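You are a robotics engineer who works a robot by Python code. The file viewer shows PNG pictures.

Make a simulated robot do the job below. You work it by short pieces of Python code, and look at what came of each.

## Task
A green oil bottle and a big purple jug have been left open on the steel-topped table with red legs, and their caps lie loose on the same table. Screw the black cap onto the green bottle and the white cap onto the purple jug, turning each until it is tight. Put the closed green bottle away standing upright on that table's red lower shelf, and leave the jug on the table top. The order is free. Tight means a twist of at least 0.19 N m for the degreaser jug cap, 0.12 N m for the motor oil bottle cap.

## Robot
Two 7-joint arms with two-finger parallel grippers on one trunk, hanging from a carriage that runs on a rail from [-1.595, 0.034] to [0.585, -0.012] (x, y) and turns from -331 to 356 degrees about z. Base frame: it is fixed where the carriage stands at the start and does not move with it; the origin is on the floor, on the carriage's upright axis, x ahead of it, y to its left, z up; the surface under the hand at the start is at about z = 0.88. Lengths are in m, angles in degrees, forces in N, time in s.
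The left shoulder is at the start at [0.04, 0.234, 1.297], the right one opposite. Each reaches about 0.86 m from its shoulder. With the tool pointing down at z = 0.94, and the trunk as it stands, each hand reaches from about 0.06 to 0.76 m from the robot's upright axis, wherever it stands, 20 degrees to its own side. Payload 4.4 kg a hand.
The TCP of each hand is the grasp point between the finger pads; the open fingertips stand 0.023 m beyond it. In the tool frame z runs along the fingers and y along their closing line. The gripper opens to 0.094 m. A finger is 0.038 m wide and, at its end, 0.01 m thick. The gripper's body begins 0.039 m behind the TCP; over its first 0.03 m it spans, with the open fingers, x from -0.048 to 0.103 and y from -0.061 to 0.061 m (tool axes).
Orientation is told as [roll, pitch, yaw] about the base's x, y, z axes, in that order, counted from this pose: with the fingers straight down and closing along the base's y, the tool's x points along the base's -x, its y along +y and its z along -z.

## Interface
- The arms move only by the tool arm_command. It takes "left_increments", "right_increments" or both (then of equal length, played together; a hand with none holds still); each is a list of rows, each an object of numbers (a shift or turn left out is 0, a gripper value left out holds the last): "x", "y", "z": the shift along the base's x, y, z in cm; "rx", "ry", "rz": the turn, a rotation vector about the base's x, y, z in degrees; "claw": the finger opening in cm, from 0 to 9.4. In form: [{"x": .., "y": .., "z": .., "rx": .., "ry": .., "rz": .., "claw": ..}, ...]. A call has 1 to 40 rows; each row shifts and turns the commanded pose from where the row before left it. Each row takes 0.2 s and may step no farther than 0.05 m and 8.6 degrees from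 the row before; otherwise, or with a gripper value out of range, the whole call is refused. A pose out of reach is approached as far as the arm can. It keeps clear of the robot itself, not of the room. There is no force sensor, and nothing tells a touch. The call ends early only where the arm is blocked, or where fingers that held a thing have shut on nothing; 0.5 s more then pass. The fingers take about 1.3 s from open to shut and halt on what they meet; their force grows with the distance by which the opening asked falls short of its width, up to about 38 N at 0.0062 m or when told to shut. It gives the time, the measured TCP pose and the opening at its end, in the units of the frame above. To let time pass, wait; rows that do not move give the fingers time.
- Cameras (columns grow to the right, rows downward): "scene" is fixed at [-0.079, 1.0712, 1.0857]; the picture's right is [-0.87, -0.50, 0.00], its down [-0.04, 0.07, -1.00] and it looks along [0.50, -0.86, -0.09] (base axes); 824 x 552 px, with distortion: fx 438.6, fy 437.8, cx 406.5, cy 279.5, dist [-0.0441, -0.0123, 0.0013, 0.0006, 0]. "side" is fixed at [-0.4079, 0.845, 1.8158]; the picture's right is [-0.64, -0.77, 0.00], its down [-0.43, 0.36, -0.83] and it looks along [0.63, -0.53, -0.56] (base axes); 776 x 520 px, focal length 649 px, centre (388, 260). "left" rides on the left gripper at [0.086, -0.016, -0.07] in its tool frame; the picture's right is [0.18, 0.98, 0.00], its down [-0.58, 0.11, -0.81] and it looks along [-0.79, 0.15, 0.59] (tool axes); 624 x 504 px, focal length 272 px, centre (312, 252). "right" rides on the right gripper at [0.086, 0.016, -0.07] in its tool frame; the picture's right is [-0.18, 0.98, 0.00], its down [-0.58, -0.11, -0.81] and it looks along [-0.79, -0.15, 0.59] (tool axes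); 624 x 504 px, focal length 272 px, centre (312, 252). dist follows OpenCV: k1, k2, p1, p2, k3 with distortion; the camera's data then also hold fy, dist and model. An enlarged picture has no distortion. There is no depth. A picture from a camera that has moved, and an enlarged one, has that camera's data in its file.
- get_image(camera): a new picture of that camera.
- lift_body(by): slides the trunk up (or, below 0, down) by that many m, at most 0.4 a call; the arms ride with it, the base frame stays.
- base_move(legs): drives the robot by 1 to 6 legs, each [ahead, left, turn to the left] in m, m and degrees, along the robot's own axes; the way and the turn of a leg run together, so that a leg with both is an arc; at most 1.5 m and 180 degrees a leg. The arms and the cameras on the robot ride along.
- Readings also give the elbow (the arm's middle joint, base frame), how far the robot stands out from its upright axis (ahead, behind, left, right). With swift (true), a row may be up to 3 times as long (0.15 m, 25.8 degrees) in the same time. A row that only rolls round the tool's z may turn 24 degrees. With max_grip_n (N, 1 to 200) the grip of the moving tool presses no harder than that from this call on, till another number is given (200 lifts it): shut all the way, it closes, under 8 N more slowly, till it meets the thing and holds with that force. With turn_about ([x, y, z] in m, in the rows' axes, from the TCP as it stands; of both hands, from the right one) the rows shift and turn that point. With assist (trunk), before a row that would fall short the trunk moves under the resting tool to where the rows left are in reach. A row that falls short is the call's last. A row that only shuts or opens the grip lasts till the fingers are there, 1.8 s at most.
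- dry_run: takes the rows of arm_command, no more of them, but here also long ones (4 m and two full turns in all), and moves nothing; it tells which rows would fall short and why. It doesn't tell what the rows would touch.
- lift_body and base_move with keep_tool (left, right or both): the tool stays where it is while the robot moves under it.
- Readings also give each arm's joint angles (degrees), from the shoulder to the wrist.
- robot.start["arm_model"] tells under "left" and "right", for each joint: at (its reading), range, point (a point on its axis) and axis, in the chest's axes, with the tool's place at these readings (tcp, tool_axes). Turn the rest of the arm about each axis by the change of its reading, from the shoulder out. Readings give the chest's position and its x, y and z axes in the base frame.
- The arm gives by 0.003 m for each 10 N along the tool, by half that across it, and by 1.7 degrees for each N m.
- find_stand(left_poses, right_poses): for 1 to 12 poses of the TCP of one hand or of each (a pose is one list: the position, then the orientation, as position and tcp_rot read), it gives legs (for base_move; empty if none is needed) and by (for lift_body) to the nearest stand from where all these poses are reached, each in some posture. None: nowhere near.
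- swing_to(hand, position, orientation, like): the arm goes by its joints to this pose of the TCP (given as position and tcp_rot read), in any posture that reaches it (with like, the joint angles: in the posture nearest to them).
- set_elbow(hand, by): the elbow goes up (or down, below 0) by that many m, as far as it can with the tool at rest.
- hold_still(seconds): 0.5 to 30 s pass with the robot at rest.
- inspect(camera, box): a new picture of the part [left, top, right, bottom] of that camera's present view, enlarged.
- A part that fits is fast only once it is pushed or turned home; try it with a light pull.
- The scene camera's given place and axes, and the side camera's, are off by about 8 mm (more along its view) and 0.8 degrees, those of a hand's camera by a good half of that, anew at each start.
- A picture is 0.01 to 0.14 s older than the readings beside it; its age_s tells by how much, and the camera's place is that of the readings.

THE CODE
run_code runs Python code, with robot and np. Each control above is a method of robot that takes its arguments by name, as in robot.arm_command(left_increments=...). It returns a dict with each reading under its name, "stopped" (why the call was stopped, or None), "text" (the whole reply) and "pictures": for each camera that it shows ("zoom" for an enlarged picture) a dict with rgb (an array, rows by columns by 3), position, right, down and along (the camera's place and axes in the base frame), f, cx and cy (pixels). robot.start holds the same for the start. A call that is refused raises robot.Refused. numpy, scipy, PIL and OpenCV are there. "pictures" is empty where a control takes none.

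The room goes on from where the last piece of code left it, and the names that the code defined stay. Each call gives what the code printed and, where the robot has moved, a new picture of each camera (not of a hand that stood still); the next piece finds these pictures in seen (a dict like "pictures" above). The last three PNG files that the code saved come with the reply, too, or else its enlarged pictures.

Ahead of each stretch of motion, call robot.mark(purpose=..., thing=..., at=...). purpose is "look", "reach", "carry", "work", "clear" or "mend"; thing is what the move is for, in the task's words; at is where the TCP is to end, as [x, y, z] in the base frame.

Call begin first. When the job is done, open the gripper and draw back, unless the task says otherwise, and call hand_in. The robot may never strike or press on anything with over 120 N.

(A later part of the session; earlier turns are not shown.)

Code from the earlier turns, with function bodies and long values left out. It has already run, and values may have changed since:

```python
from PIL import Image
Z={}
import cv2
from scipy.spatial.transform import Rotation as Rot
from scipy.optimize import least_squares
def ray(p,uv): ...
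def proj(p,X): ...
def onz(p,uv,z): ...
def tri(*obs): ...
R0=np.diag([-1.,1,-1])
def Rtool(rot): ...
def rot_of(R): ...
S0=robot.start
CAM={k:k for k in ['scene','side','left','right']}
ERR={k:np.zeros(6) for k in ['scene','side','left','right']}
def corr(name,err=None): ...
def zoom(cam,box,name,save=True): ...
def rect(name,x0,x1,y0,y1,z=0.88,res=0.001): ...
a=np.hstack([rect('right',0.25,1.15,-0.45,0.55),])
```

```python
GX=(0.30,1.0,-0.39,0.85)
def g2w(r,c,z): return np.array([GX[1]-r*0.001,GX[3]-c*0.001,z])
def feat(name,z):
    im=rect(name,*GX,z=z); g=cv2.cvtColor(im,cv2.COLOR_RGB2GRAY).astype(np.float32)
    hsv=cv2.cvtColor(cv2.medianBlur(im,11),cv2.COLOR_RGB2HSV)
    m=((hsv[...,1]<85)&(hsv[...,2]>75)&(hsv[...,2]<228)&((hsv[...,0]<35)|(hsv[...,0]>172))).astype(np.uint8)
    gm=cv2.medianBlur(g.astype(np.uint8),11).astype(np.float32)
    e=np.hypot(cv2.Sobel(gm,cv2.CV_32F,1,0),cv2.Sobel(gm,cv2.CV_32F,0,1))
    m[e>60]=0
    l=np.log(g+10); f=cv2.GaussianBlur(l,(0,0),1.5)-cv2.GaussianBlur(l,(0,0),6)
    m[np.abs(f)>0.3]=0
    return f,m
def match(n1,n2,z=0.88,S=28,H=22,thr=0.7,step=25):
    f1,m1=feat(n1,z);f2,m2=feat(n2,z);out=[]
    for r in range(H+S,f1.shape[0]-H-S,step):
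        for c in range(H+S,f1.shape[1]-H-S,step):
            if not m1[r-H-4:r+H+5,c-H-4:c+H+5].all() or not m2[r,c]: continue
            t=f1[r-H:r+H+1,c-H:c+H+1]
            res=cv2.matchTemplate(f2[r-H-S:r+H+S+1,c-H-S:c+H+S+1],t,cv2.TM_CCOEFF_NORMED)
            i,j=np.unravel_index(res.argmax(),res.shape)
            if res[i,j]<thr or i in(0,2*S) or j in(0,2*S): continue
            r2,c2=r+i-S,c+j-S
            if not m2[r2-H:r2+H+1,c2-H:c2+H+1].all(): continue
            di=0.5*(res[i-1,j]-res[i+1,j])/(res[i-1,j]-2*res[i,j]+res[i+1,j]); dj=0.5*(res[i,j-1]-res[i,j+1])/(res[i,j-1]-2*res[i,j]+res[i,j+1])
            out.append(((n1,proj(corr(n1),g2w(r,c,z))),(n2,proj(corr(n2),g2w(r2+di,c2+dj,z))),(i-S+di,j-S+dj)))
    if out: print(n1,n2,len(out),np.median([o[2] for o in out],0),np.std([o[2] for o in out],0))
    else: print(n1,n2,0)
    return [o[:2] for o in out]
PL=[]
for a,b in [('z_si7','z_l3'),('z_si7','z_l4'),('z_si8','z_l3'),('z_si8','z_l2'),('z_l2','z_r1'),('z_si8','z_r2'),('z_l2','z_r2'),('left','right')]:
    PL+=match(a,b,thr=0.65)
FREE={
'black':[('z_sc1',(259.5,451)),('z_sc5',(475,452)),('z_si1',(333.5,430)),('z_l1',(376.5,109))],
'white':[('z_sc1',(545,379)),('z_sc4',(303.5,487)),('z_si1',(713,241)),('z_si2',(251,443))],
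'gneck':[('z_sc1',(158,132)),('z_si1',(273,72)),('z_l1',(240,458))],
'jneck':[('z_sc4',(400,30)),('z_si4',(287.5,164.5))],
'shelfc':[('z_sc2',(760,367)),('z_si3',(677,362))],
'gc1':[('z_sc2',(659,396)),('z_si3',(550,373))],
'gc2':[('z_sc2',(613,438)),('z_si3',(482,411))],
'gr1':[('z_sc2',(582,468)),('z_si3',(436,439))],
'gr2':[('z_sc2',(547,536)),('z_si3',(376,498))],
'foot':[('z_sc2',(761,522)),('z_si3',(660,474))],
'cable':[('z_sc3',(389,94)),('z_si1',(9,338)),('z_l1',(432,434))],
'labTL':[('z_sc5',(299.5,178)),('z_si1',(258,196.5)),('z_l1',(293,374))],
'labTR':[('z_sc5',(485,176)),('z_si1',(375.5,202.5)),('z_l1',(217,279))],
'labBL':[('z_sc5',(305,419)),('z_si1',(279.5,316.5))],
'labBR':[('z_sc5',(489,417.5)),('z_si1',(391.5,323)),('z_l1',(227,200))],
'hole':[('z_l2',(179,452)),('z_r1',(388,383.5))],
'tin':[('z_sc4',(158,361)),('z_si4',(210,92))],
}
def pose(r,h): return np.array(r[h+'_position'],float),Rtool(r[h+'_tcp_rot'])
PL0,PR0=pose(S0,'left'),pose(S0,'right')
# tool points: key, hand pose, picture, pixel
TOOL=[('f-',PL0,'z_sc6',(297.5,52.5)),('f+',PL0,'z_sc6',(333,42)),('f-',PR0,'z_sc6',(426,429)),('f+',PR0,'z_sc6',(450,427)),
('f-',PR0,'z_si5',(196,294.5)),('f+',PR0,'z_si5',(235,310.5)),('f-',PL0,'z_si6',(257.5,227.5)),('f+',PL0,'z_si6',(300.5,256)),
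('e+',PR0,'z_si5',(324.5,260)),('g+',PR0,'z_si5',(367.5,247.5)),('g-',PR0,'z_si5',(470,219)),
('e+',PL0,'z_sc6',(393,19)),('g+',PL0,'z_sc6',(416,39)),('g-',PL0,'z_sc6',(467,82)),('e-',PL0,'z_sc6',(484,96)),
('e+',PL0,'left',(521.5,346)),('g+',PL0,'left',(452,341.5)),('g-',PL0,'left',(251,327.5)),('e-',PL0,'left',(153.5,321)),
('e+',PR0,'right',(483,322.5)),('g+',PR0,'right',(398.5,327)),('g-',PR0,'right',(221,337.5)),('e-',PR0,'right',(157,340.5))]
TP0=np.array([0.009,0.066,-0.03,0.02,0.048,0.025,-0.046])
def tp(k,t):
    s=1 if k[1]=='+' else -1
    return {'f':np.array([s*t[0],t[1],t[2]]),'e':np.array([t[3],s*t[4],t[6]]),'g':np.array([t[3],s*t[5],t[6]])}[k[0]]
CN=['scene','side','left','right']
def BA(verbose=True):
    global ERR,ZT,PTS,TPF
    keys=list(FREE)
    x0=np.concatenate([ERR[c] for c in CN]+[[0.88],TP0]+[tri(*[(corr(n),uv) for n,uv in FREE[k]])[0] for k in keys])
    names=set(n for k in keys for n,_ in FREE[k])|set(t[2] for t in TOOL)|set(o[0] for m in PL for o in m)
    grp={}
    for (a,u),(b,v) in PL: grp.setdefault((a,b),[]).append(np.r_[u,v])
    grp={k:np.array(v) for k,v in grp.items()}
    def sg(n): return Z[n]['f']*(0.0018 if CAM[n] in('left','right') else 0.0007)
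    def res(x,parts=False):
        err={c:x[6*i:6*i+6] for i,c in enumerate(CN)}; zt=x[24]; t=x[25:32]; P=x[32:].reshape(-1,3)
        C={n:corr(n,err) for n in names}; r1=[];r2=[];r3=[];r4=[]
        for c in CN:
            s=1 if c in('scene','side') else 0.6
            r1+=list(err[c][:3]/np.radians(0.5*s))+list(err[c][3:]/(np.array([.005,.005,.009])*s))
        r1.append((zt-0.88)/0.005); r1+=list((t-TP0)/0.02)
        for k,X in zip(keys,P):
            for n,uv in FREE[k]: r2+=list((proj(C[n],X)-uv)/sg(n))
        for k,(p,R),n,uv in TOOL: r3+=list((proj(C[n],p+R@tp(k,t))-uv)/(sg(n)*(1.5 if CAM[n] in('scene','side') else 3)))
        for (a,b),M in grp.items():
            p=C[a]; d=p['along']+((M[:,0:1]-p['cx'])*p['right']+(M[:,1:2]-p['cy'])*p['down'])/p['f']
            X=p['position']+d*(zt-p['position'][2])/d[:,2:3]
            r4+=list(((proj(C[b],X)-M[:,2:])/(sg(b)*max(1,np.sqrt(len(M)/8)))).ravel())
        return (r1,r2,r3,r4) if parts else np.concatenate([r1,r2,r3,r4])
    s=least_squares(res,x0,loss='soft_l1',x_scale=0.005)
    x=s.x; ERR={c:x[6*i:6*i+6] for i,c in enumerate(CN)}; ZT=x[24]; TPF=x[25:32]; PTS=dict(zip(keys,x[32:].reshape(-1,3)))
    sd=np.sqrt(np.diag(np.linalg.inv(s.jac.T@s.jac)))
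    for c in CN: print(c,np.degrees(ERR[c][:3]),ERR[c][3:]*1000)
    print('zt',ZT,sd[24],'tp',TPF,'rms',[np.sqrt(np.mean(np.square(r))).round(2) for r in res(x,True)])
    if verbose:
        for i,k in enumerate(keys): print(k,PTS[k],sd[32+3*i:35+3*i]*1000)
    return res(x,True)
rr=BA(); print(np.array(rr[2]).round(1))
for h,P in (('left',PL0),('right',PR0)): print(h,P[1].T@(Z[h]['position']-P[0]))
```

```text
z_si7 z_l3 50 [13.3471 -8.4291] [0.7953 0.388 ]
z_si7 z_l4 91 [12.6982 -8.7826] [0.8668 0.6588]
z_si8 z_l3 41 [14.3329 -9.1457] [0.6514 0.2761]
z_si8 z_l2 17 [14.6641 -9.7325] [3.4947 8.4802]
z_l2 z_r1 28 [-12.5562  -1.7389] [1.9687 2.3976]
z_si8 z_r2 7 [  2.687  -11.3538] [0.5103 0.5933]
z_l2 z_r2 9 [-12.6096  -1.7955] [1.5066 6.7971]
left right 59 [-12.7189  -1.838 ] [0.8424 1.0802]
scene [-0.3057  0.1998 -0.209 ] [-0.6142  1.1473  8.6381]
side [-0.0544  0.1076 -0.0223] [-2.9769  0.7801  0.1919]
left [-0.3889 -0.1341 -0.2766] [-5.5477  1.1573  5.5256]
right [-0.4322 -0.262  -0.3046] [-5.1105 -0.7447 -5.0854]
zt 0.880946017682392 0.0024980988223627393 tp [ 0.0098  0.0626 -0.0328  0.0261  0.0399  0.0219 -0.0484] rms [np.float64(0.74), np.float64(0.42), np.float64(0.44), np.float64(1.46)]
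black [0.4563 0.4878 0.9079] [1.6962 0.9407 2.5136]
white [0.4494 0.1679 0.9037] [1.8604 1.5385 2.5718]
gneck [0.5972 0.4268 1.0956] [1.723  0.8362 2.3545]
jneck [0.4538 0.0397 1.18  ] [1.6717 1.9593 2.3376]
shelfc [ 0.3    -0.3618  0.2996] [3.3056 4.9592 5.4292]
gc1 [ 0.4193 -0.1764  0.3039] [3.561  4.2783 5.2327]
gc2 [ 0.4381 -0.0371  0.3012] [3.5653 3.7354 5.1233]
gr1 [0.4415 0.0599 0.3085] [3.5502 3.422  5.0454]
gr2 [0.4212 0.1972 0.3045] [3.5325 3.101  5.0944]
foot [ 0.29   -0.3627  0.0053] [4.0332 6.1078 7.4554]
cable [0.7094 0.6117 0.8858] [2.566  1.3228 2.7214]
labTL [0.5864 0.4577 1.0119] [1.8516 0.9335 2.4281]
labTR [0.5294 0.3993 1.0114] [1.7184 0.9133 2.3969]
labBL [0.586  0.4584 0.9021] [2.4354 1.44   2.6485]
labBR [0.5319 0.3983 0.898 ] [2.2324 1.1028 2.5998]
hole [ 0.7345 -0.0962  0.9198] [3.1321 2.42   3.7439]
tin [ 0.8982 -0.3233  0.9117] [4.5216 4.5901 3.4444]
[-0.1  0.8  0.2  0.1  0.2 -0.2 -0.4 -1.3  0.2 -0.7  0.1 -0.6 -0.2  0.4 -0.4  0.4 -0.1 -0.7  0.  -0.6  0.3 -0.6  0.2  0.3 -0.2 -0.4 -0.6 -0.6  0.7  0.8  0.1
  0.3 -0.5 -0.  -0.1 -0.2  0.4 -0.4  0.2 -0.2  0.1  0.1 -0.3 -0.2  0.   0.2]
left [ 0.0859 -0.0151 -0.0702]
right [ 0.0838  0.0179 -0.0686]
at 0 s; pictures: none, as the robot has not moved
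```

```python
def oz(n,uv,z): return onz(corr(n),uv,z)
print('jug bottom',[oz('z_si2',uv,ZT) for uv in [(313,398),(392,428),(407,427),(470,358)]])
print('jug bottom',[oz('z_sc4',uv,ZT) for uv in [(325,486),(447,493),(460,491),(490,450)]])
print('table edge',[oz('z_si3',uv,ZT) for uv in [(20,517),(300,352),(600,175)]],[oz('z_sc2',uv,ZT) for uv in [(0,393),(789,46)]])
print('shelf edge',[oz('z_si3',uv,0.30) for uv in [(677,362),(455,515),(533,237)]],[oz('z_sc2',uv,0.30) for uv in [(760,367),(640,545),(457,284),(0,548)]])
print('gloves',[oz('z_sc2',uv,0.305) for uv in [(350,375),(422,410),(490,348),(445,321)]])
print('sponges',[oz('z_sc3',uv,0.30) for uv in [(557,476),(597,452),(458,547),(507,518)]])
print('grey',[oz('z_si3',uv,0.305) for uv in [(438,352),(504,323),(550,373),(482,411)]])
print('green',[oz('z_si3',uv,0.305) for uv in [(315,442),(376,393),(436,439),(376,498)]])
print('white cloth',[oz('z_si3',uv,0.305) for uv in [(180,515),(262,477),(289,519)]],oz('z_sc3',(728,523),0.305))
def dia(n,u0,u1,v,X):
    p=corr(n);o,a=ray(p,(u0,v));_,b=ray(p,(u1,v));return np.linalg.norm(X-o)*np.linalg.norm(a-b)
print('black d',dia('z_sc5',431,521,480,PTS['black']),'white d',dia('z_sc4',266.5,340.5,505,PTS['white']))
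print('gneck d',dia('z_sc5',301,359,20,PTS['gneck']),'jneck d',dia('z_sc4',373.5,427,45,PTS['jneck']),dia('z_si4',238,335,195,PTS['jneck']))
def zat(n,uv,X,dr=0):
    o,a=ray(corr(n),uv); return o[2]+a[2]*(np.linalg.norm((X-o)[:2])+dr)/np.linalg.norm(a[:2])
print('black z',zat('z_sc5',(476,452),PTS['black']),zat('z_sc5',(476,524),PTS['black'],-0.018))
print('white z',zat('z_sc4',(304,487),PTS['white']),zat('z_sc4',(304,528),PTS['white'],-0.021))
print('jug z',[zat('z_sc4',(400,v),PTS['jneck'],d) for v,d in [(27,-.017),(62,-.017),(68,-.017),(80,-0.04)]])
print('bottle z',[zat('z_sc1',(158,v),PTS['gneck'],d) for v,d in [(132,0),(166,-.013),(168,-.02)]])
o,a=ray(corr('z_sc2'),(400,265)); print('apron bottom',o+a*(0.29-o[0])/a[0]);o,a=ray(corr('z_sc2'),(400,215)); print('top',o+a*(0.29-o[0])/a[0])
AM=S0['arm_model']
def fk(h,q,full=False):
    m=AM[h];R=np.eye(3);t=np.zeros(3);pts=[]
    for i in range(7):
        p=np.array(m['point'][i]);a=np.array(m['axis'][i]);a=a/np.linalg.norm(a)
        pts.append(R@p+t)
        Ri=Rot.from_rotvec(a*np.radians(q[i]-m['at'][i])).as_matrix()
        t=t+R@(p-Ri@p);R=R@Ri
    P=R@np.array(m['tcp'])+t;RT=R@np.array(m['tool_axes']).T
    return (P,RT,np.array(pts)) if full else (P,RT)
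zoom('side',[380,230,480,320],'z_si9')
zoom('right',[140,0,320,60],'z_r3')
```

```text
jug bottom [array([0.4825, 0.0777, 0.8809]), array([0.4142, 0.0549, 0.8809]), array([0.4075, 0.0451, 0.8809]), array([ 0.4395, -0.0553,  0.8809])]
jug bottom [array([0.5038, 0.0463, 0.8809]), array([0.4225, 0.0282, 0.8809]), array([0.4184, 0.017 , 0.8809]), array([ 0.4756, -0.1569,  0.8809])]
table edge [array([0.3004, 0.7068, 0.8809]), array([0.294 , 0.396 , 0.8809]), array([ 0.2849, -0.0651,  0.8809])] [array([0.3037, 0.8847, 0.8809]), array([ 0.2734, -0.3912,  0.8809])]
shelf edge [array([ 0.2996, -0.3614,  0.3   ]), array([0.3266, 0.1235, 0.3   ]), array([ 0.6734, -0.395 ,  0.3   ])] [array([ 0.2999, -0.3609,  0.3   ]), array([0.3132, 0.1461, 0.3   ]), array([ 0.9761, -0.3685,  0.3   ]), array([1.0121, 0.5589, 0.3   ])]
gloves [array([0.9104, 0.0374, 0.305 ]), array([0.7354, 0.0575, 0.305 ]), array([ 0.7514, -0.164 ,  0.305 ]), array([ 0.8881, -0.2074,  0.305 ])]
sponges [array([0.8195, 0.3508, 0.3   ]), array([0.8111, 0.2904, 0.3   ]), array([0.821 , 0.4922, 0.3   ]), array([0.8113, 0.433 , 0.3   ])]
grey [array([ 0.5741, -0.0626,  0.305 ]), array([ 0.5487, -0.195 ,  0.305 ]), array([ 0.4192, -0.1758,  0.305 ]), array([ 0.4358, -0.0349,  0.305 ])]
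green [array([0.5617, 0.2075, 0.305 ]), array([0.5745, 0.0734, 0.305 ]), array([0.4432, 0.058 , 0.305 ]), array([0.4218, 0.1973, 0.305 ])]
white cloth [array([0.5866, 0.4374, 0.305 ]), array([0.5624, 0.3075, 0.305 ]), array([0.4772, 0.3178, 0.305 ])] [0.5658 0.3069 0.305 ]
black d 0.03572741875110702 white d 0.0437161578088168
gneck d 0.02574670619243899 jneck d 0.034284583201483886 0.033315101264099346
black z 0.907862582872643 0.8826890277554489
white z 0.9032630256663243 0.8828260393965518
jug z [np.float64(1.1804872446631567), np.float64(1.1586232909048344), np.float64(1.154867352513518), np.float64(1.1460616059491984)]
bottle z [np.float64(1.0956207703403804), np.float64(1.0731810120423486), np.float64(1.0719593345973275)]
apron bottom [0.29   0.6337 0.8511]
top [0.29   0.6331 0.8865]
at 0 s; pictures: z_si9.png, z_r3.png
```

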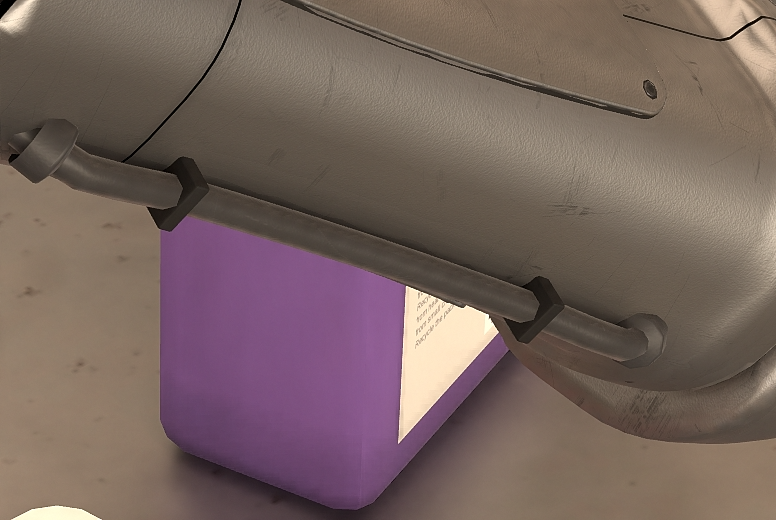

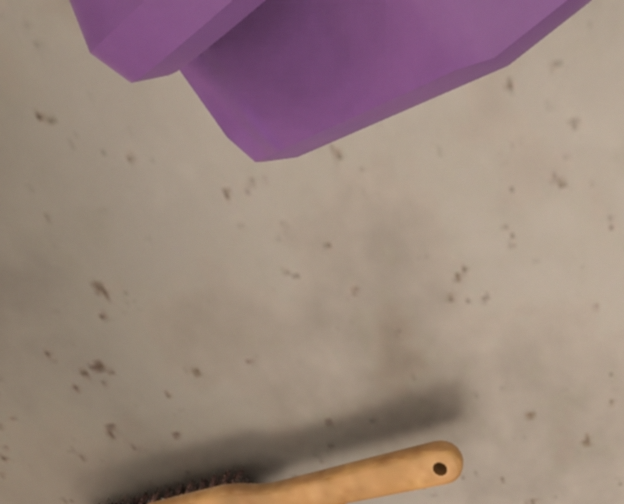

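```python
JN=PTS['jneck'].copy(); ja=np.array([np.sin(np.radians(18)),-np.cos(np.radians(18)),0]); jn=np.array([-ja[1],ja[0],0])
def onpl(n,uv,P,nrm,off=0):
    o,d=ray(corr(n),uv); return o+d*((P-o)@nrm+off)/(d@nrm)
def jc(X): return np.array([(X-JN)@ja,(X-JN)@jn,X[2]])
for uv in [(333,152),(361,125),(395,111),(433,110),(466,141),(477,172),(478,220)]: print('outer',uv,jc(onpl('z_si4',uv,JN,jn,0.0)),jc(onpl('z_si4',uv,JN,jn,0.008)))
for uv in [(372,172),(398,141),(436,125),(470,155),(410,171),(437,176),(452,193)]: print('near',uv,jc(onpl('z_si4',uv,JN,jn,-0.01)))
for uv in [(457,207),(556,295),(559,330)]: print('body',uv,jc(onpl('z_si4',uv,JN,jn,-0.04)))
for uv in [(70,0),(90,52),(132,82),(178,72),(265,0)]: print('r handle',uv,jc(onpl('z_r3',uv,JN,jn,0.0)),jc(onpl('z_r3',uv,JN,jn,0.01)))
for uv in [(226,136),(256,161),(298,157),(507,67)]: print('r body',uv,jc(onpl('z_r3',uv,JN,jn,0.04)),jc(onpl('z_r3',uv,JN,jn,0.048)))
for uv in [(475,215),(495,214),(471,449),(493,422)]: print('label',uv,jc(onpl('z_sc4',uv,JN,jn,-0.048)))
print('label corner',jc(tri((corr('z_sc4'),(471,449)),(corr('z_si9'),(399,443)))[0]))
print('white cap',jc(PTS['white']))
```

```text
outer (333, 152) [ 0.0327 -0.      1.1701] [0.0478 0.008  1.161 ]
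outer (361, 125) [0.053  0.     1.1717] [0.0683 0.008  1.1626]
outer (395, 111) [0.0789 0.     1.1658] [0.0946 0.008  1.1566]
outer (433, 110) [0.1095 0.     1.1527] [0.1256 0.008  1.1433]
outer (466, 141) [0.1387 0.     1.1267] [0.1552 0.008  1.117 ]
outer (477, 172) [0.1499 0.     1.1083] [0.1665 0.008  1.0984]
outer (478, 220) [0.1534 0.     1.0858] [0.1701 0.008  1.0755]
near (372, 172) [ 0.0438 -0.01    1.1599]
near (398, 141) [ 0.0628 -0.01    1.1637]
near (436, 125) [ 0.0924 -0.01    1.1569]
near (470, 155) [ 0.1221 -0.01    1.1311]
near (410, 171) [ 0.0735 -0.01    1.1467]
near (437, 176) [ 0.0956 -0.01    1.1345]
near (452, 193) [ 0.1088 -0.01    1.1212]
body (457, 207) [ 0.0521 -0.04    1.1507]
body (556, 295) [ 0.1424 -0.04    1.0703]
body (559, 330) [ 0.1476 -0.04    1.0521]
r handle (70, 0) [-0.0214 -0.      1.4457] [-0.1891  0.01    1.8016]
r handle (90, 52) [0.1299 0.     1.1332] [ 5.1343  0.01   -9.1894]
r handle (132, 82) [-0.0121  0.      1.4259] [0.14   0.01   1.1027]
r handle (178, 72) [-0.0137 -0.      1.4288] [0.0825 0.01   1.2057]
r handle (265, 0) [-0.0144 -0.      1.429 ] [0.0578 0.01   1.2131]
r body (226, 136) [0.1641 0.04   1.0145] [0.1999 0.048  0.9309]
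r body (256, 161) [0.1224 0.04   1.1042] [0.15   0.048  1.0384]
r body (298, 157) [0.0964 0.04   1.1418] [0.1188 0.048  1.0835]
r body (507, 67) [0.0272 0.04   1.2029] [0.0358 0.048  1.1568]
label (475, 215) [ 0.0134 -0.048   1.0619]
label (495, 214) [ 0.1333 -0.048   1.0605]
label (471, 449) [ 0.0071 -0.048   0.9096]
label (493, 422) [ 0.1383 -0.048   0.91  ]
label corner [-0.013  -0.0508  0.9125]
white cap [-0.1233  0.0355  0.9037]
at 0 s; pictures: none, as the robot has not moved
```

```python
def Rz(a): return Rot.from_euler('z',a,degrees=True).as_matrix()
def Rdown(yaw): return Rz(yaw)@R0
def Rside(az,pitch,camtop):
    z=np.array([np.cos(np.radians(az))*np.cos(np.radians(pitch)),np.sin(np.radians(az))*np.cos(np.radians(pitch)),-np.sin(np.radians(pitch))])
    y=np.array([-np.sin(np.radians(az)),np.cos(np.radians(az)),0])*(-1 if camtop else 1)
    return np.stack([np.cross(y,z),y,z],1)
def row(P0,P1,claw=None):
    d=(P1[0]-P0[0])*100; r=Rot.from_matrix(P1[1]@P0[1].T).as_rotvec(degrees=True)
    o=dict(zip(['x','y','z','rx','ry','rz'],[round(float(v),4) for v in np.r_[d,r]]))
    if claw is not None:o['claw']=float(claw)
    return o
r=robot.dry_run(left_increments=[row(PL0,(np.array([0.449,0.168,0.915]),Rdown(-70)))]);print(r)
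H=JN+ja*0.13;H[2]=1.12
for ct in (False,True):
    for pitch in (20,45):
        r=robot.dry_run(right_increments=[row(PR0,(H,Rside(108,pitch,ct)))]);print(ct,pitch,r['text'])
```

```text
{'stopped': None, 'text': 'left hand would fall short: row 1 (row 1: joint 1, 2 at its end (1 is at the shoulder); short by 0.102 m and 13.0 degrees; another posture of the arm reaches the last pose; with assist the robot looks for a place from which the rows are in reach)', 'left hand would fall short': 'row 1 (row 1: joint 1, 2 at its end (1 is at the shoulder); short by 0.102 m and 13.0 degrees; another posture of the arm reaches the last pose; with assist the robot looks for a place from which the rows are in reach)', 'pictures': {}}
False 20 right hand would fall short: row 1 (row 1: joint 7 at its end (1 is at the shoulder); short by 0.108 m and 48.0 degrees; another posture of the arm reaches the last pose; with assist the robot looks for a place from which the rows are in reach)
False 45 right hand would fall short: row 1 (row 1: joint 7 at its end (1 is at the shoulder); short by 0.108 m and 44.0 degrees; another posture of the arm reaches the last pose; with assist the robot looks for a place from which the rows are in reach)
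True 20 every row is in reach
True 45 every row is in reach
at 0 s; pictures: scene, side
```

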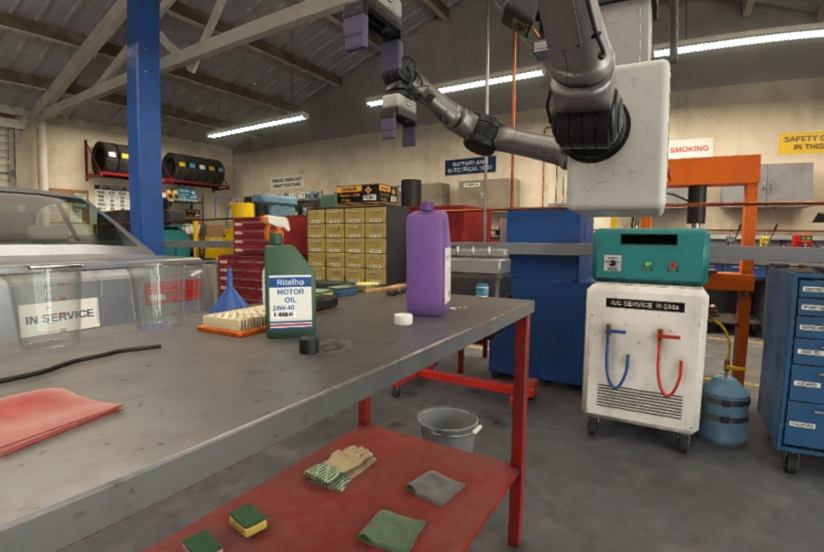

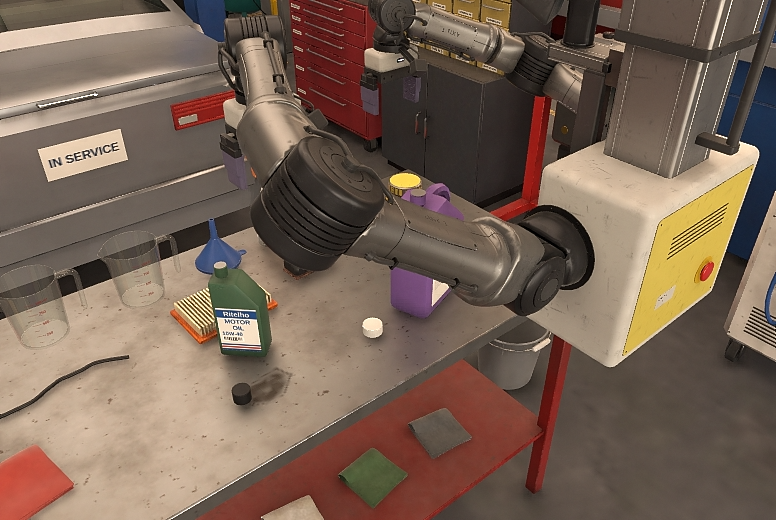

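```python
def chest(x=0,hd=0,z=1.2967): return (np.array([x,-0.0211*x,z]),Rz(hd))
def chest_of(r): return (np.array(r['chest position'],float),np.array(r['chest axes'],float).T)
def ik(h,P,q0,C,elbow=None,we=0.05):
    lo,hi=np.array(AM[h]['range']).T
    p=C[1].T@(P[0]-C[0]);R=C[1].T@P[1]
    def f(q):
        a,b,pts=fk(h,q,True)
        r=np.r_[(a-p)*10,Rot.from_matrix(b@R.T).as_rotvec()*3,(q-q0)*1e-4]
        if elbow is not None: r=np.r_[r,we*(C[0]+C[1]@pts[3]-elbow)]
        return r
    s=least_squares(f,np.clip(q0,lo+.1,hi-.1),bounds=(lo,hi),x_scale=30)
    a,b,pts=fk(h,s.x,True)
    return s.x,np.linalg.norm(s.fun[:6]),pts@C[1].T+C[0]
def elbow_at(h,P,C,sw):
    S=C[0]+C[1]@np.array(AM[h]['point'][1]);W=P[0]-P[1][:,2]*0.162
    pt=np.array(AM[h]['point']);l1=np.linalg.norm(pt[3]-pt[1]);l2=np.linalg.norm(pt[5]-pt[3])
    d=np.linalg.norm(W-S);u=(W-S)/d
    if d>l1+l2: return None
    a=(l1*l1-l2*l2+d*d)/(2*d);rad=np.sqrt(l1*l1-a*a)
    up=np.array([0,0,1])-u*u[2];up/=np.linalg.norm(up);out=np.cross(up,u)*(1 if h=='left' else -1)
    return S+a*u+rad*(up*np.cos(np.radians(sw))+out*np.sin(np.radians(sw)))
rng=np.random.default_rng(0)
def postures(h,P,C,sws=(20,45,70,95,120),n=6):
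    lo,hi=np.array(AM[h]['range']).T
    for sw in sws:
        E=elbow_at(h,P,C,sw)
        if E is None: print('out of reach');return
        sol=[]
        for i in range(n):
            q,e,pts=ik(h,P,rng.uniform(lo*0.7,hi*0.8),C,E,3)
            if e<0.02 and np.linalg.norm(pts[3]-E)<0.01 and not any(np.abs(q-s).max()<10 for s in sol): sol.append(q)
        print(' ',sw,E.round(2),[list(s.round().astype(int).tolist()) for s in sol])
WC=PTS['white'].copy();BC=PTS['black'].copy();GN=PTS['gneck'].copy()
C0=chest()
import time;t=time.time()
print('white');postures('left',(np.r_[WC[:2],0.915],Rdown(-70)),C0)
print('jug');postures('left',(np.r_[JN[:2],1.20],Rdown(0)),C0)
print('handle');postures('right',(H,Rside(108,20,True)),C0)
print(time.time()-t)
```

```text
white
  20 [0.4  0.27 1.39] []
  45 [0.39 0.36 1.33] [[100, 23, -145, 107, -96, 39, -168], [100, 23, -145, 107, 84, -39, 12]]
  70 [0.36 0.43 1.25] [[84, 36, -120, 107, 74, -60, 7]]
  95 [0.31 0.45 1.15] [[61, 40, -89, 107, 64, -80, -1]]
  120 [0.25 0.43 1.05] [[38, 35, -58, 107, -130, 97, 167]]
jug
  20 [0.29 0.22 1.58] [[143, 0, -146, 108, 150, -43, 51]]
  45 [0.34 0.3  1.52] [[130, 14, -128, 108, 124, -58, 71]]
  70 [0.37 0.35 1.42] [[112, 23, -106, 108, 108, -77, 81]]
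  95 [0.39 0.36 1.31] [[92, 24, -81, 108, 94, -98, 85], [92, 24, -81, 108, -86, 98, -95]]
  120 [0.39 0.32 1.2 ] []
handle
  20 [ 0.38 -0.31  1.45] []
  45 [ 0.36 -0.4   1.39] [[111, 29, -144, 96, -154, -53, 50], [111, 29, -144, 96, 26, 53, -130]]
  70 [ 0.34 -0.45  1.31] [[95, 40, -117, 96, -5, 49, -105]]
  95 [ 0.32 -0.47  1.21] [[72, 43, -83, 96, -35, 56, -82], [72, 43, -83, 96, 145, -56, 98]]
  120 [ 0.3  -0.44  1.11] [[51, 37, -52, 96, 123, -70, 114], [51, 37, -52, 96, -57, 70, -66]]
4.473630428314209
at 0 s; pictures: none, as the robot has not moved
```

```python
from scipy.interpolate import PchipInterpolator, CubicSpline
from scipy.spatial.transform import RotationSpline, Slerp
def dense(wps,smooth=True,N=400):
    P=np.array([w[0] for w in wps]);R=Rot.from_matrix(np.array([w[1] for w in wps]))
    s=np.r_[0,np.cumsum(np.maximum(np.linalg.norm(np.diff(P,axis=0),axis=1)/0.05,np.degrees((R[1:]*R[:-1].inv()).magnitude())/8.6)+1e-6)]
    u=np.linspace(0,s[-1],N)
    p=PchipInterpolator(s,P)(u) if smooth and len(wps)>2 else np.stack([np.interp(u,s,P[:,i]) for i in range(3)],1)
    r=RotationSpline(s,R)(u) if smooth and len(wps)>2 else Slerp(s,R)(u)
    return p,r
def path(wps,v=0.04,w=7.5,n=None,smooth=True,ease=True):
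    p,r=dense(wps,smooth)
    c=np.r_[0,np.cumsum(np.maximum(np.linalg.norm(np.diff(p,axis=0),axis=1)/v,np.degrees((r[1:]*r[:-1].inv()).magnitude())/w)+1e-9)]
    if n is None: n=max(1,int(np.ceil(c[-1]+(1.2 if ease and c[-1]>1 else 0))))
    wt=np.ones(n)
    if ease and n>=3: wt[0]=0.5;wt[-1]=0.35
    f=np.r_[0,np.cumsum(wt)]/wt.sum()*c[-1]; f[-1]=c[-1]
    rr=Slerp(c,r)(np.clip(f,0,c[-1])).as_matrix()
    return [(np.array([np.interp(x,c,p[:,i]) for i in range(3)]),rr[k]) for k,x in enumerate(f)]
def rows(poses,claw=None):
    o=[row(a,b) for a,b in zip(poses[:-1],poses[1:])]
    if claw is not None:
        for x in o:x['claw']=claw
    return o
def fkpose(r,h,C=None):
    C=C or chest_of(r);p,R=fk(h,r[h+'_joint angles']);return C[0]+C[1]@p,C[1]@R
CMD={'left':(np.array([0.355,0.4293,1.4085]),Rdown(0)),'right':(np.array([0.5385,0.0425,1.363]),Rdown(0))}
LOG=[];LAST=S0
def show(r):
    global LAST
    LAST=r;LOG.append((r,dict(CMD)))
    print('t',r['t'],'stopped',r['stopped'],'base',r['robot x, y, heading'],'chest',r['chest position'])
    for h in('left','right'):
        if h+'_position' not in r: continue
        P=pose(r,h);F=fkpose(r,h)
        print(' ',h,r[h+'_position'],r[h+'_tcp_rot'],'open',r[h+'_opening'],'q',r[h+'_joint angles'],'elbow',r[h+'_elbow'])
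        print('     read-cmd mm',((P[0]-CMD[h][0])*1000).round(1),'deg',Rot.from_matrix(P[1]@CMD[h][1].T).as_rotvec(degrees=True).round(2),' fk-cmd',((F[0]-CMD[h][0])*1000).round(1),Rot.from_matrix(F[1]@CMD[h][1].T).as_rotvec(degrees=True).round(2))
def go(left=None,right=None,lclaw=None,rclaw=None,v=0.04,w=7.5,dry=False,smooth=True,n=None,**kw):
    W={h:[CMD[h]]+x for h,x in(('left',left),('right',right)) if x}
    n=n or max(len(path(x,v,w,smooth=smooth))-1 for x in W.values())
    a={h+'_increments':rows(path(x,v,w,n,smooth),lclaw if h=='left' else rclaw) for h,x in W.items()}
    d=robot.dry_run(**a)['text']
    if dry or 'every row is in reach' not in d: print('DRY',n,d);return None
    r=robot.arm_command(**a,**kw)
    for h,x in W.items(): CMD[h]=x[-1]
    show(r)
    if r['stopped']: print(r['text'])
    return r
def J(al,lat,z): p=JN+ja*al+jn*lat;p[2]=z;return p
R1=(J(0.10,0.02,1.34),Rdown(-45)); R2=(J(0.19,0,1.25),Rside(112,58,True))
go(right=[R1,R2],dry=True)
q0=np.array(S0['left_joint angles']);PT=(np.array([0.43,0.25,1.27]),Rdown(0))
q1,e,pts=ik('left',PT,np.array([100,30,-115,110,95,-70,70.]),C0,elbow_at('left',PT,C0,70),3);print(q1,e,pts[3])
for s in np.linspace(0,1,11):
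    p,R,pts=fk('left',q0+(q1-q0)*s,True);print((p+C0[0]).round(2),R[:,2].round(2),(pts[3]+C0[0]).round(2))
```

```text
DRY 13 every row is in reach
[ 135.812    50.6677 -123.9493  118.6479  115.9831  -81.0373   57.4112] 5.730842594971579e-05 [0.232  0.5076 1.4692]
[0.36 0.43 1.41] [-0. -0. -1.] [0.06 0.55 1.51]
[0.34 0.47 1.38] [ 0.04 -0.13 -0.99] [0.02 0.57 1.46]
[0.33 0.49 1.34] [ 0.08 -0.26 -0.96] [0.01 0.59 1.41]
[0.34 0.48 1.3 ] [ 0.08 -0.38 -0.92] [0.02 0.6  1.36]
[0.36 0.45 1.27] [ 0.06 -0.46 -0.88] [0.05 0.61 1.32]
[0.39 0.41 1.25] [ 0.02 -0.51 -0.86] [0.09 0.61 1.3 ]
[0.41 0.36 1.24] [-0.03 -0.5  -0.86] [0.14 0.6  1.3 ]
[0.42 0.31 1.25] [-0.07 -0.44 -0.89] [0.18 0.58 1.32]
[0.43 0.27 1.25] [-0.08 -0.33 -0.94] [0.22 0.56 1.36]
[0.43 0.25 1.26] [-0.06 -0.18 -0.98] [0.23 0.54 1.41]
[0.43 0.25 1.27] [-0.  0. -1.] [0.23 0.51 1.47]
at 0 s; pictures: scene, side
```

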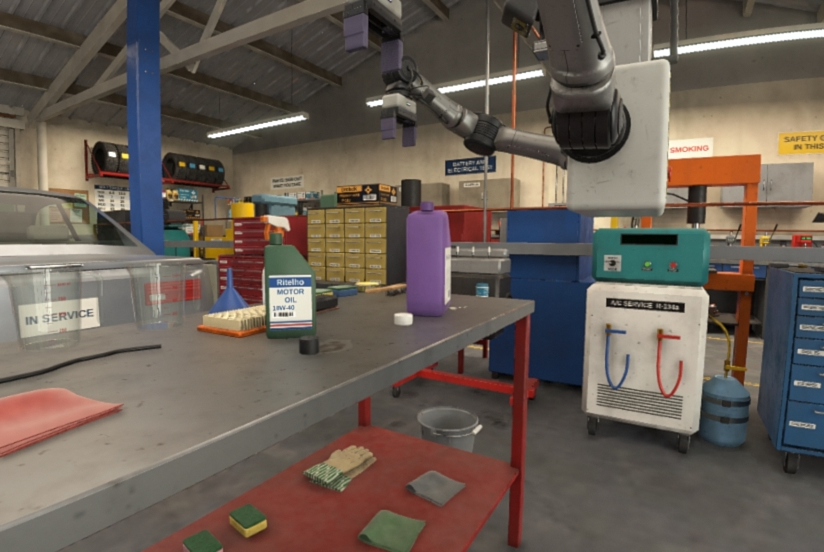

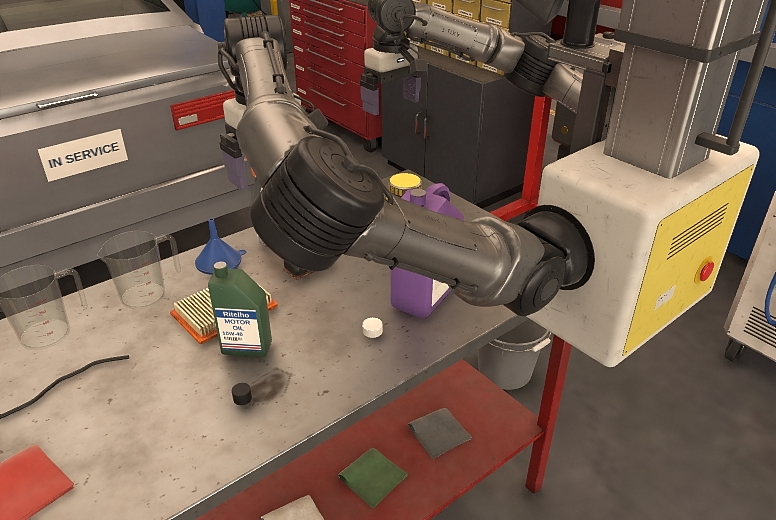

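```python
def L(p): return [round(float(v),4) for v in p]
robot.mark(purpose='reach',thing='purple jug (its handle, to hold it still)',at=L(J(0.13,0,1.13)))
R2=(J(0.19,0,1.24),Rside(110,45,True))
r=go(right=[R1,R2],rclaw=6.0)
def snap(cam,name):
    r=robot.get_image(camera=cam);Z[name]=r['pictures'][cam];CAM[name]=cam;return r
snap('right','r1'); POSE={'r1':(CMD['right'],r)}
if not r['stopped']:
    robot.mark(purpose='reach',thing='white cap',at=[0.449,0.168,0.914])
    PT=(np.array([0.44,0.225,1.24]),Rdown(0))
    q1,e,pts=ik('left',PT,q1,C0,elbow_at('left',PT,C0,70),3);print(q1)
    r=robot.swing_to(hand='left',position=L(PT[0]),orientation=[0,0,0],like=L(q1));CMD['left']=PT;show(r)
    snap('left','l1');POSE['l1']=(CMD['left'],r)
```

```text
t 3.4 stopped None base [0.0018, -0.0023, -0.1] chest [0.0003, -0.0005, 1.2978]
  left [0.355, 0.4287, 1.4087] [0.0, -0.1, 0.0] open 0.094 q [3.8, 122.2, 18.1, 108.8, 127.8, -97.8, 25.7] elbow [0.0557, 0.5498, 1.5095]
     read-cmd mm [ 0.  -0.6  0.2] deg [ 0.  -0.1  0. ]  fk-cmd [ 0.3 -0.   0.1] [ 0.04 -0.08  0.02]
  right [0.5138, -0.1392, 1.2398] [-0.2, 45.1, -70.4] open 0.0599 q [90.1, 45.2, -81.4, 96.1, -50.1, 75.1, -61.0] elbow [0.3254, -0.4769, 1.305]
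     read-cmd mm [ 1.3  1.8 -0.2] deg [ 0.05  0.17 -0.26]  fk-cmd [ 1.4  0.6 -1.9] [ 0.13  0.13 -0.25]
[ 128.5275   47.9526 -120.1391  118.5192  112.1502  -78.878    61.646 ]
t 8.6 stopped None base [0.0018, -0.0023, -0.1] chest [0.0003, -0.0004, 1.2974]
  left [0.4409, 0.2259, 1.24] [-0.1, 0.4, 0.2] open 0.094 q [125.6, 48.9, -116.6, 118.4, 111.0, -81.0, 62.6] elbow [0.2642, 0.4984, 1.4419]
     read-cmd mm [0.9 0.9 0. ] deg [-0.1  0.4  0.2]  fk-cmd [ 0.6 -0.4 -0.6] [-0.06  0.24  0.2 ]
  right [0.5136, -0.1389, 1.24] [-0.3, 45.0, -70.4] open 0.0599 q [89.7, 45.1, -80.6, 96.1, -50.5, 75.6, -60.6] elbow [0.3234, -0.477, 1.3029]
     read-cmd mm [1.1 2.1 0. ] deg [-0.07  0.2  -0.19]  fk-cmd [ 1.2  0.7 -1.2] [ 0.02  0.12 -0.18]
at 9 s; pictures: scene, right, left, side
```

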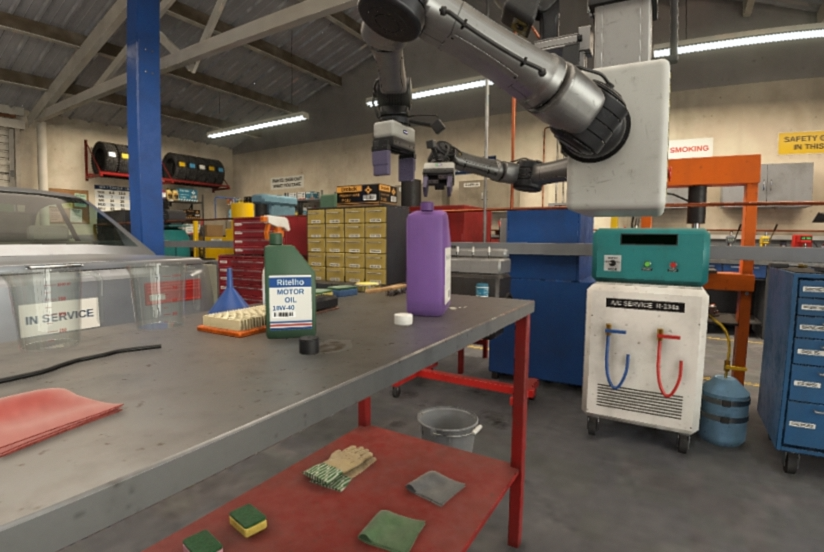

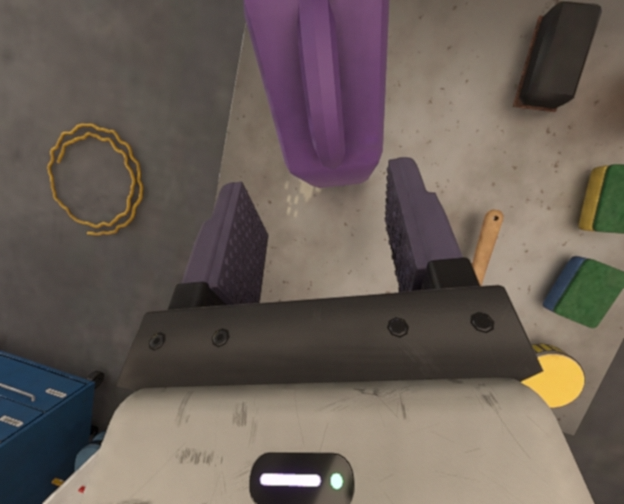

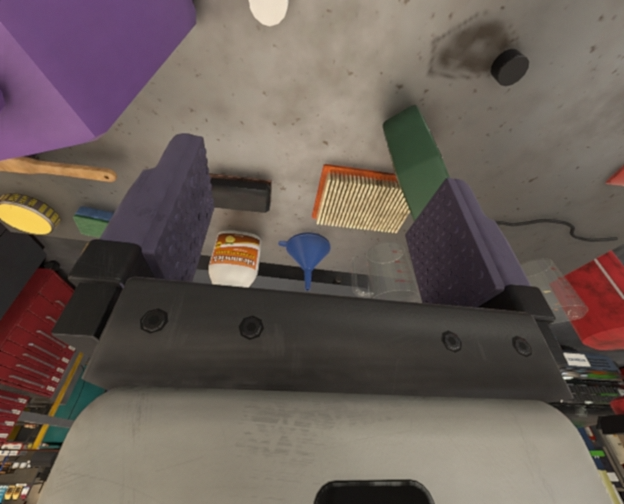

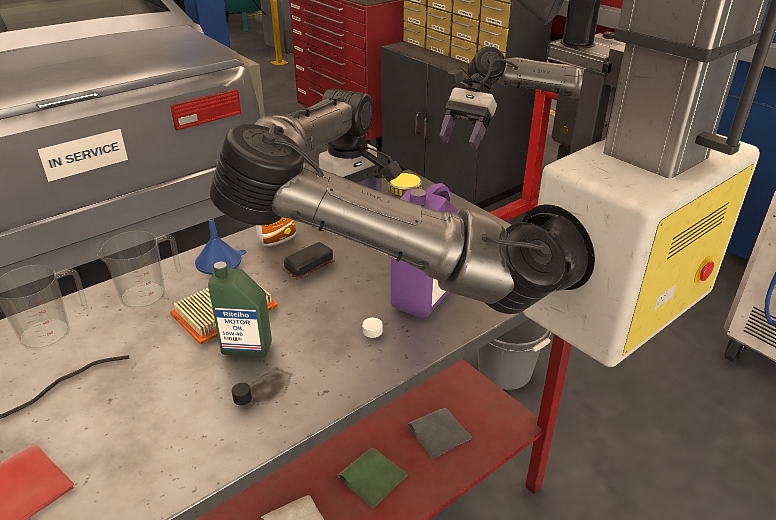

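```python
zoom('right',[200,0,460,210],'z_r4')
zoom('scene',[360,110,470,190],'z_sc7')
zoom('side',[410,70,540,157],'z_si10')
zoom('left',[190,0,430,194],'z_l5',False);zoom('left',[384,0,624,194],'z_l6',False);zoom('right',[360,0,624,213],'z_r5',False)
def match2(a,b,**k):
    m=match(a,b,z=ZT,S=10,thr=0.65,**k);return m
for a,b in [('z_si8','z_l5'),('z_si7','z_l6'),('z_l3','z_l5'),('z_l3','z_l6'),('z_r1','z_r5'),('z_l2','z_r5'),('z_l5','z_r5')]: PL+=match2(a,b)
for k in ['white','black','hole']: print(k,proj(corr('l1'),PTS[k]),proj(corr('r1'),PTS[k]))
def prune():
    global PL
    PL=[m for m in PL if np.linalg.norm(oz(m[0][0],m[0][1],ZT)-oz(m[1][0],m[1][1],ZT))<0.008]
prune()
FREE['hole']+=[('l1',(108,177)),('r1',(496,217))]
rr=BA()
```

```text
z_si8 z_l5 52 [1.1969 0.9649] [0.1894 0.1712]
z_si7 z_l6 47 [0.5071 1.9397] [0.2188 0.3592]
z_l3 z_l5 41 [1.1092 1.0165] [0.4699 0.1799]
z_l3 z_l6 25 [0.8119 1.4264] [0.2267 0.3238]
z_r1 z_r5 29 [ 2.7676 -2.9205] [0.1446 0.3429]
z_l2 z_r5 33 [ 2.7904 -2.7727] [0.4156 0.2579]
z_l5 z_r5 12 [ 1.449  -4.1458] [0.5705 0.2152]
white [268.1483   3.194 ] [349.405   -3.1496]
black [513.6895  72.4785] [ 419.06   -306.6409]
hole [108.185  177.6895] [495.8734 220.6012]
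scene [-0.3518  0.2825 -0.3141] [-0.0338 -6.8121  3.5532]
side [-0.18    0.2376 -0.0239] [-4.174  -7.8559 -9.397 ]
left [-0.2152 -0.1855 -0.1888] [-5.0737  8.6695 -0.5923]
right [-0.2143 -0.3853 -0.3899] [ -5.1969   6.816  -11.1104]
zt 0.8876723915394722 0.000761957856350489 tp [ 0.0099  0.0622 -0.0419  0.0271  0.0395  0.0217 -0.058 ] rms [np.float64(1.12), np.float64(0.5), np.float64(0.74), np.float64(0.28)]
black [0.4548 0.4882 0.9146] [0.8963 0.741  1.3567]
white [0.4473 0.1671 0.9105] [1.2723 1.3931 1.5308]
gneck [0.5967 0.4267 1.1028] [1.1139 0.7255 1.0603]
jneck [0.452  0.0385 1.1879] [1.5119 1.8565 1.3035]
shelfc [ 0.2949 -0.3635  0.3051] [2.2137 4.6906 4.7433]
gc1 [ 0.4149 -0.1778  0.3091] [2.457  3.9425 4.4504]
gc2 [ 0.434  -0.0381  0.3062] [2.4853 3.511  4.3073]
gr1 [0.4376 0.0592 0.3135] [2.479  3.2178 4.1839]
gr2 [0.4175 0.1969 0.3095] [2.4696 2.9174 4.18  ]
foot [ 0.2841 -0.3643  0.0101] [2.7547 6.1269 6.9504]
cable [0.7092 0.6122 0.8918] [1.7319 0.9022 1.3919]
labTL [0.5856 0.4577 1.0188] [1.1797 0.7838 1.1725]
labTR [0.5283 0.3992 1.0184] [1.1092 0.833  1.2035]
labBL [0.5851 0.4583 0.9084] [1.8943 1.3034 1.509 ]
labBR [0.5306 0.3982 0.9046] [1.6459 0.9937 1.4538]
hole [ 0.7318 -0.0964  0.9285] [1.0938 0.7692 1.5949]
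tin [ 0.8965 -0.326   0.9178] [4.2508 4.4378 2.7048]
at 9 s; pictures: z_r4.png, z_sc7.png, z_si10.png
```

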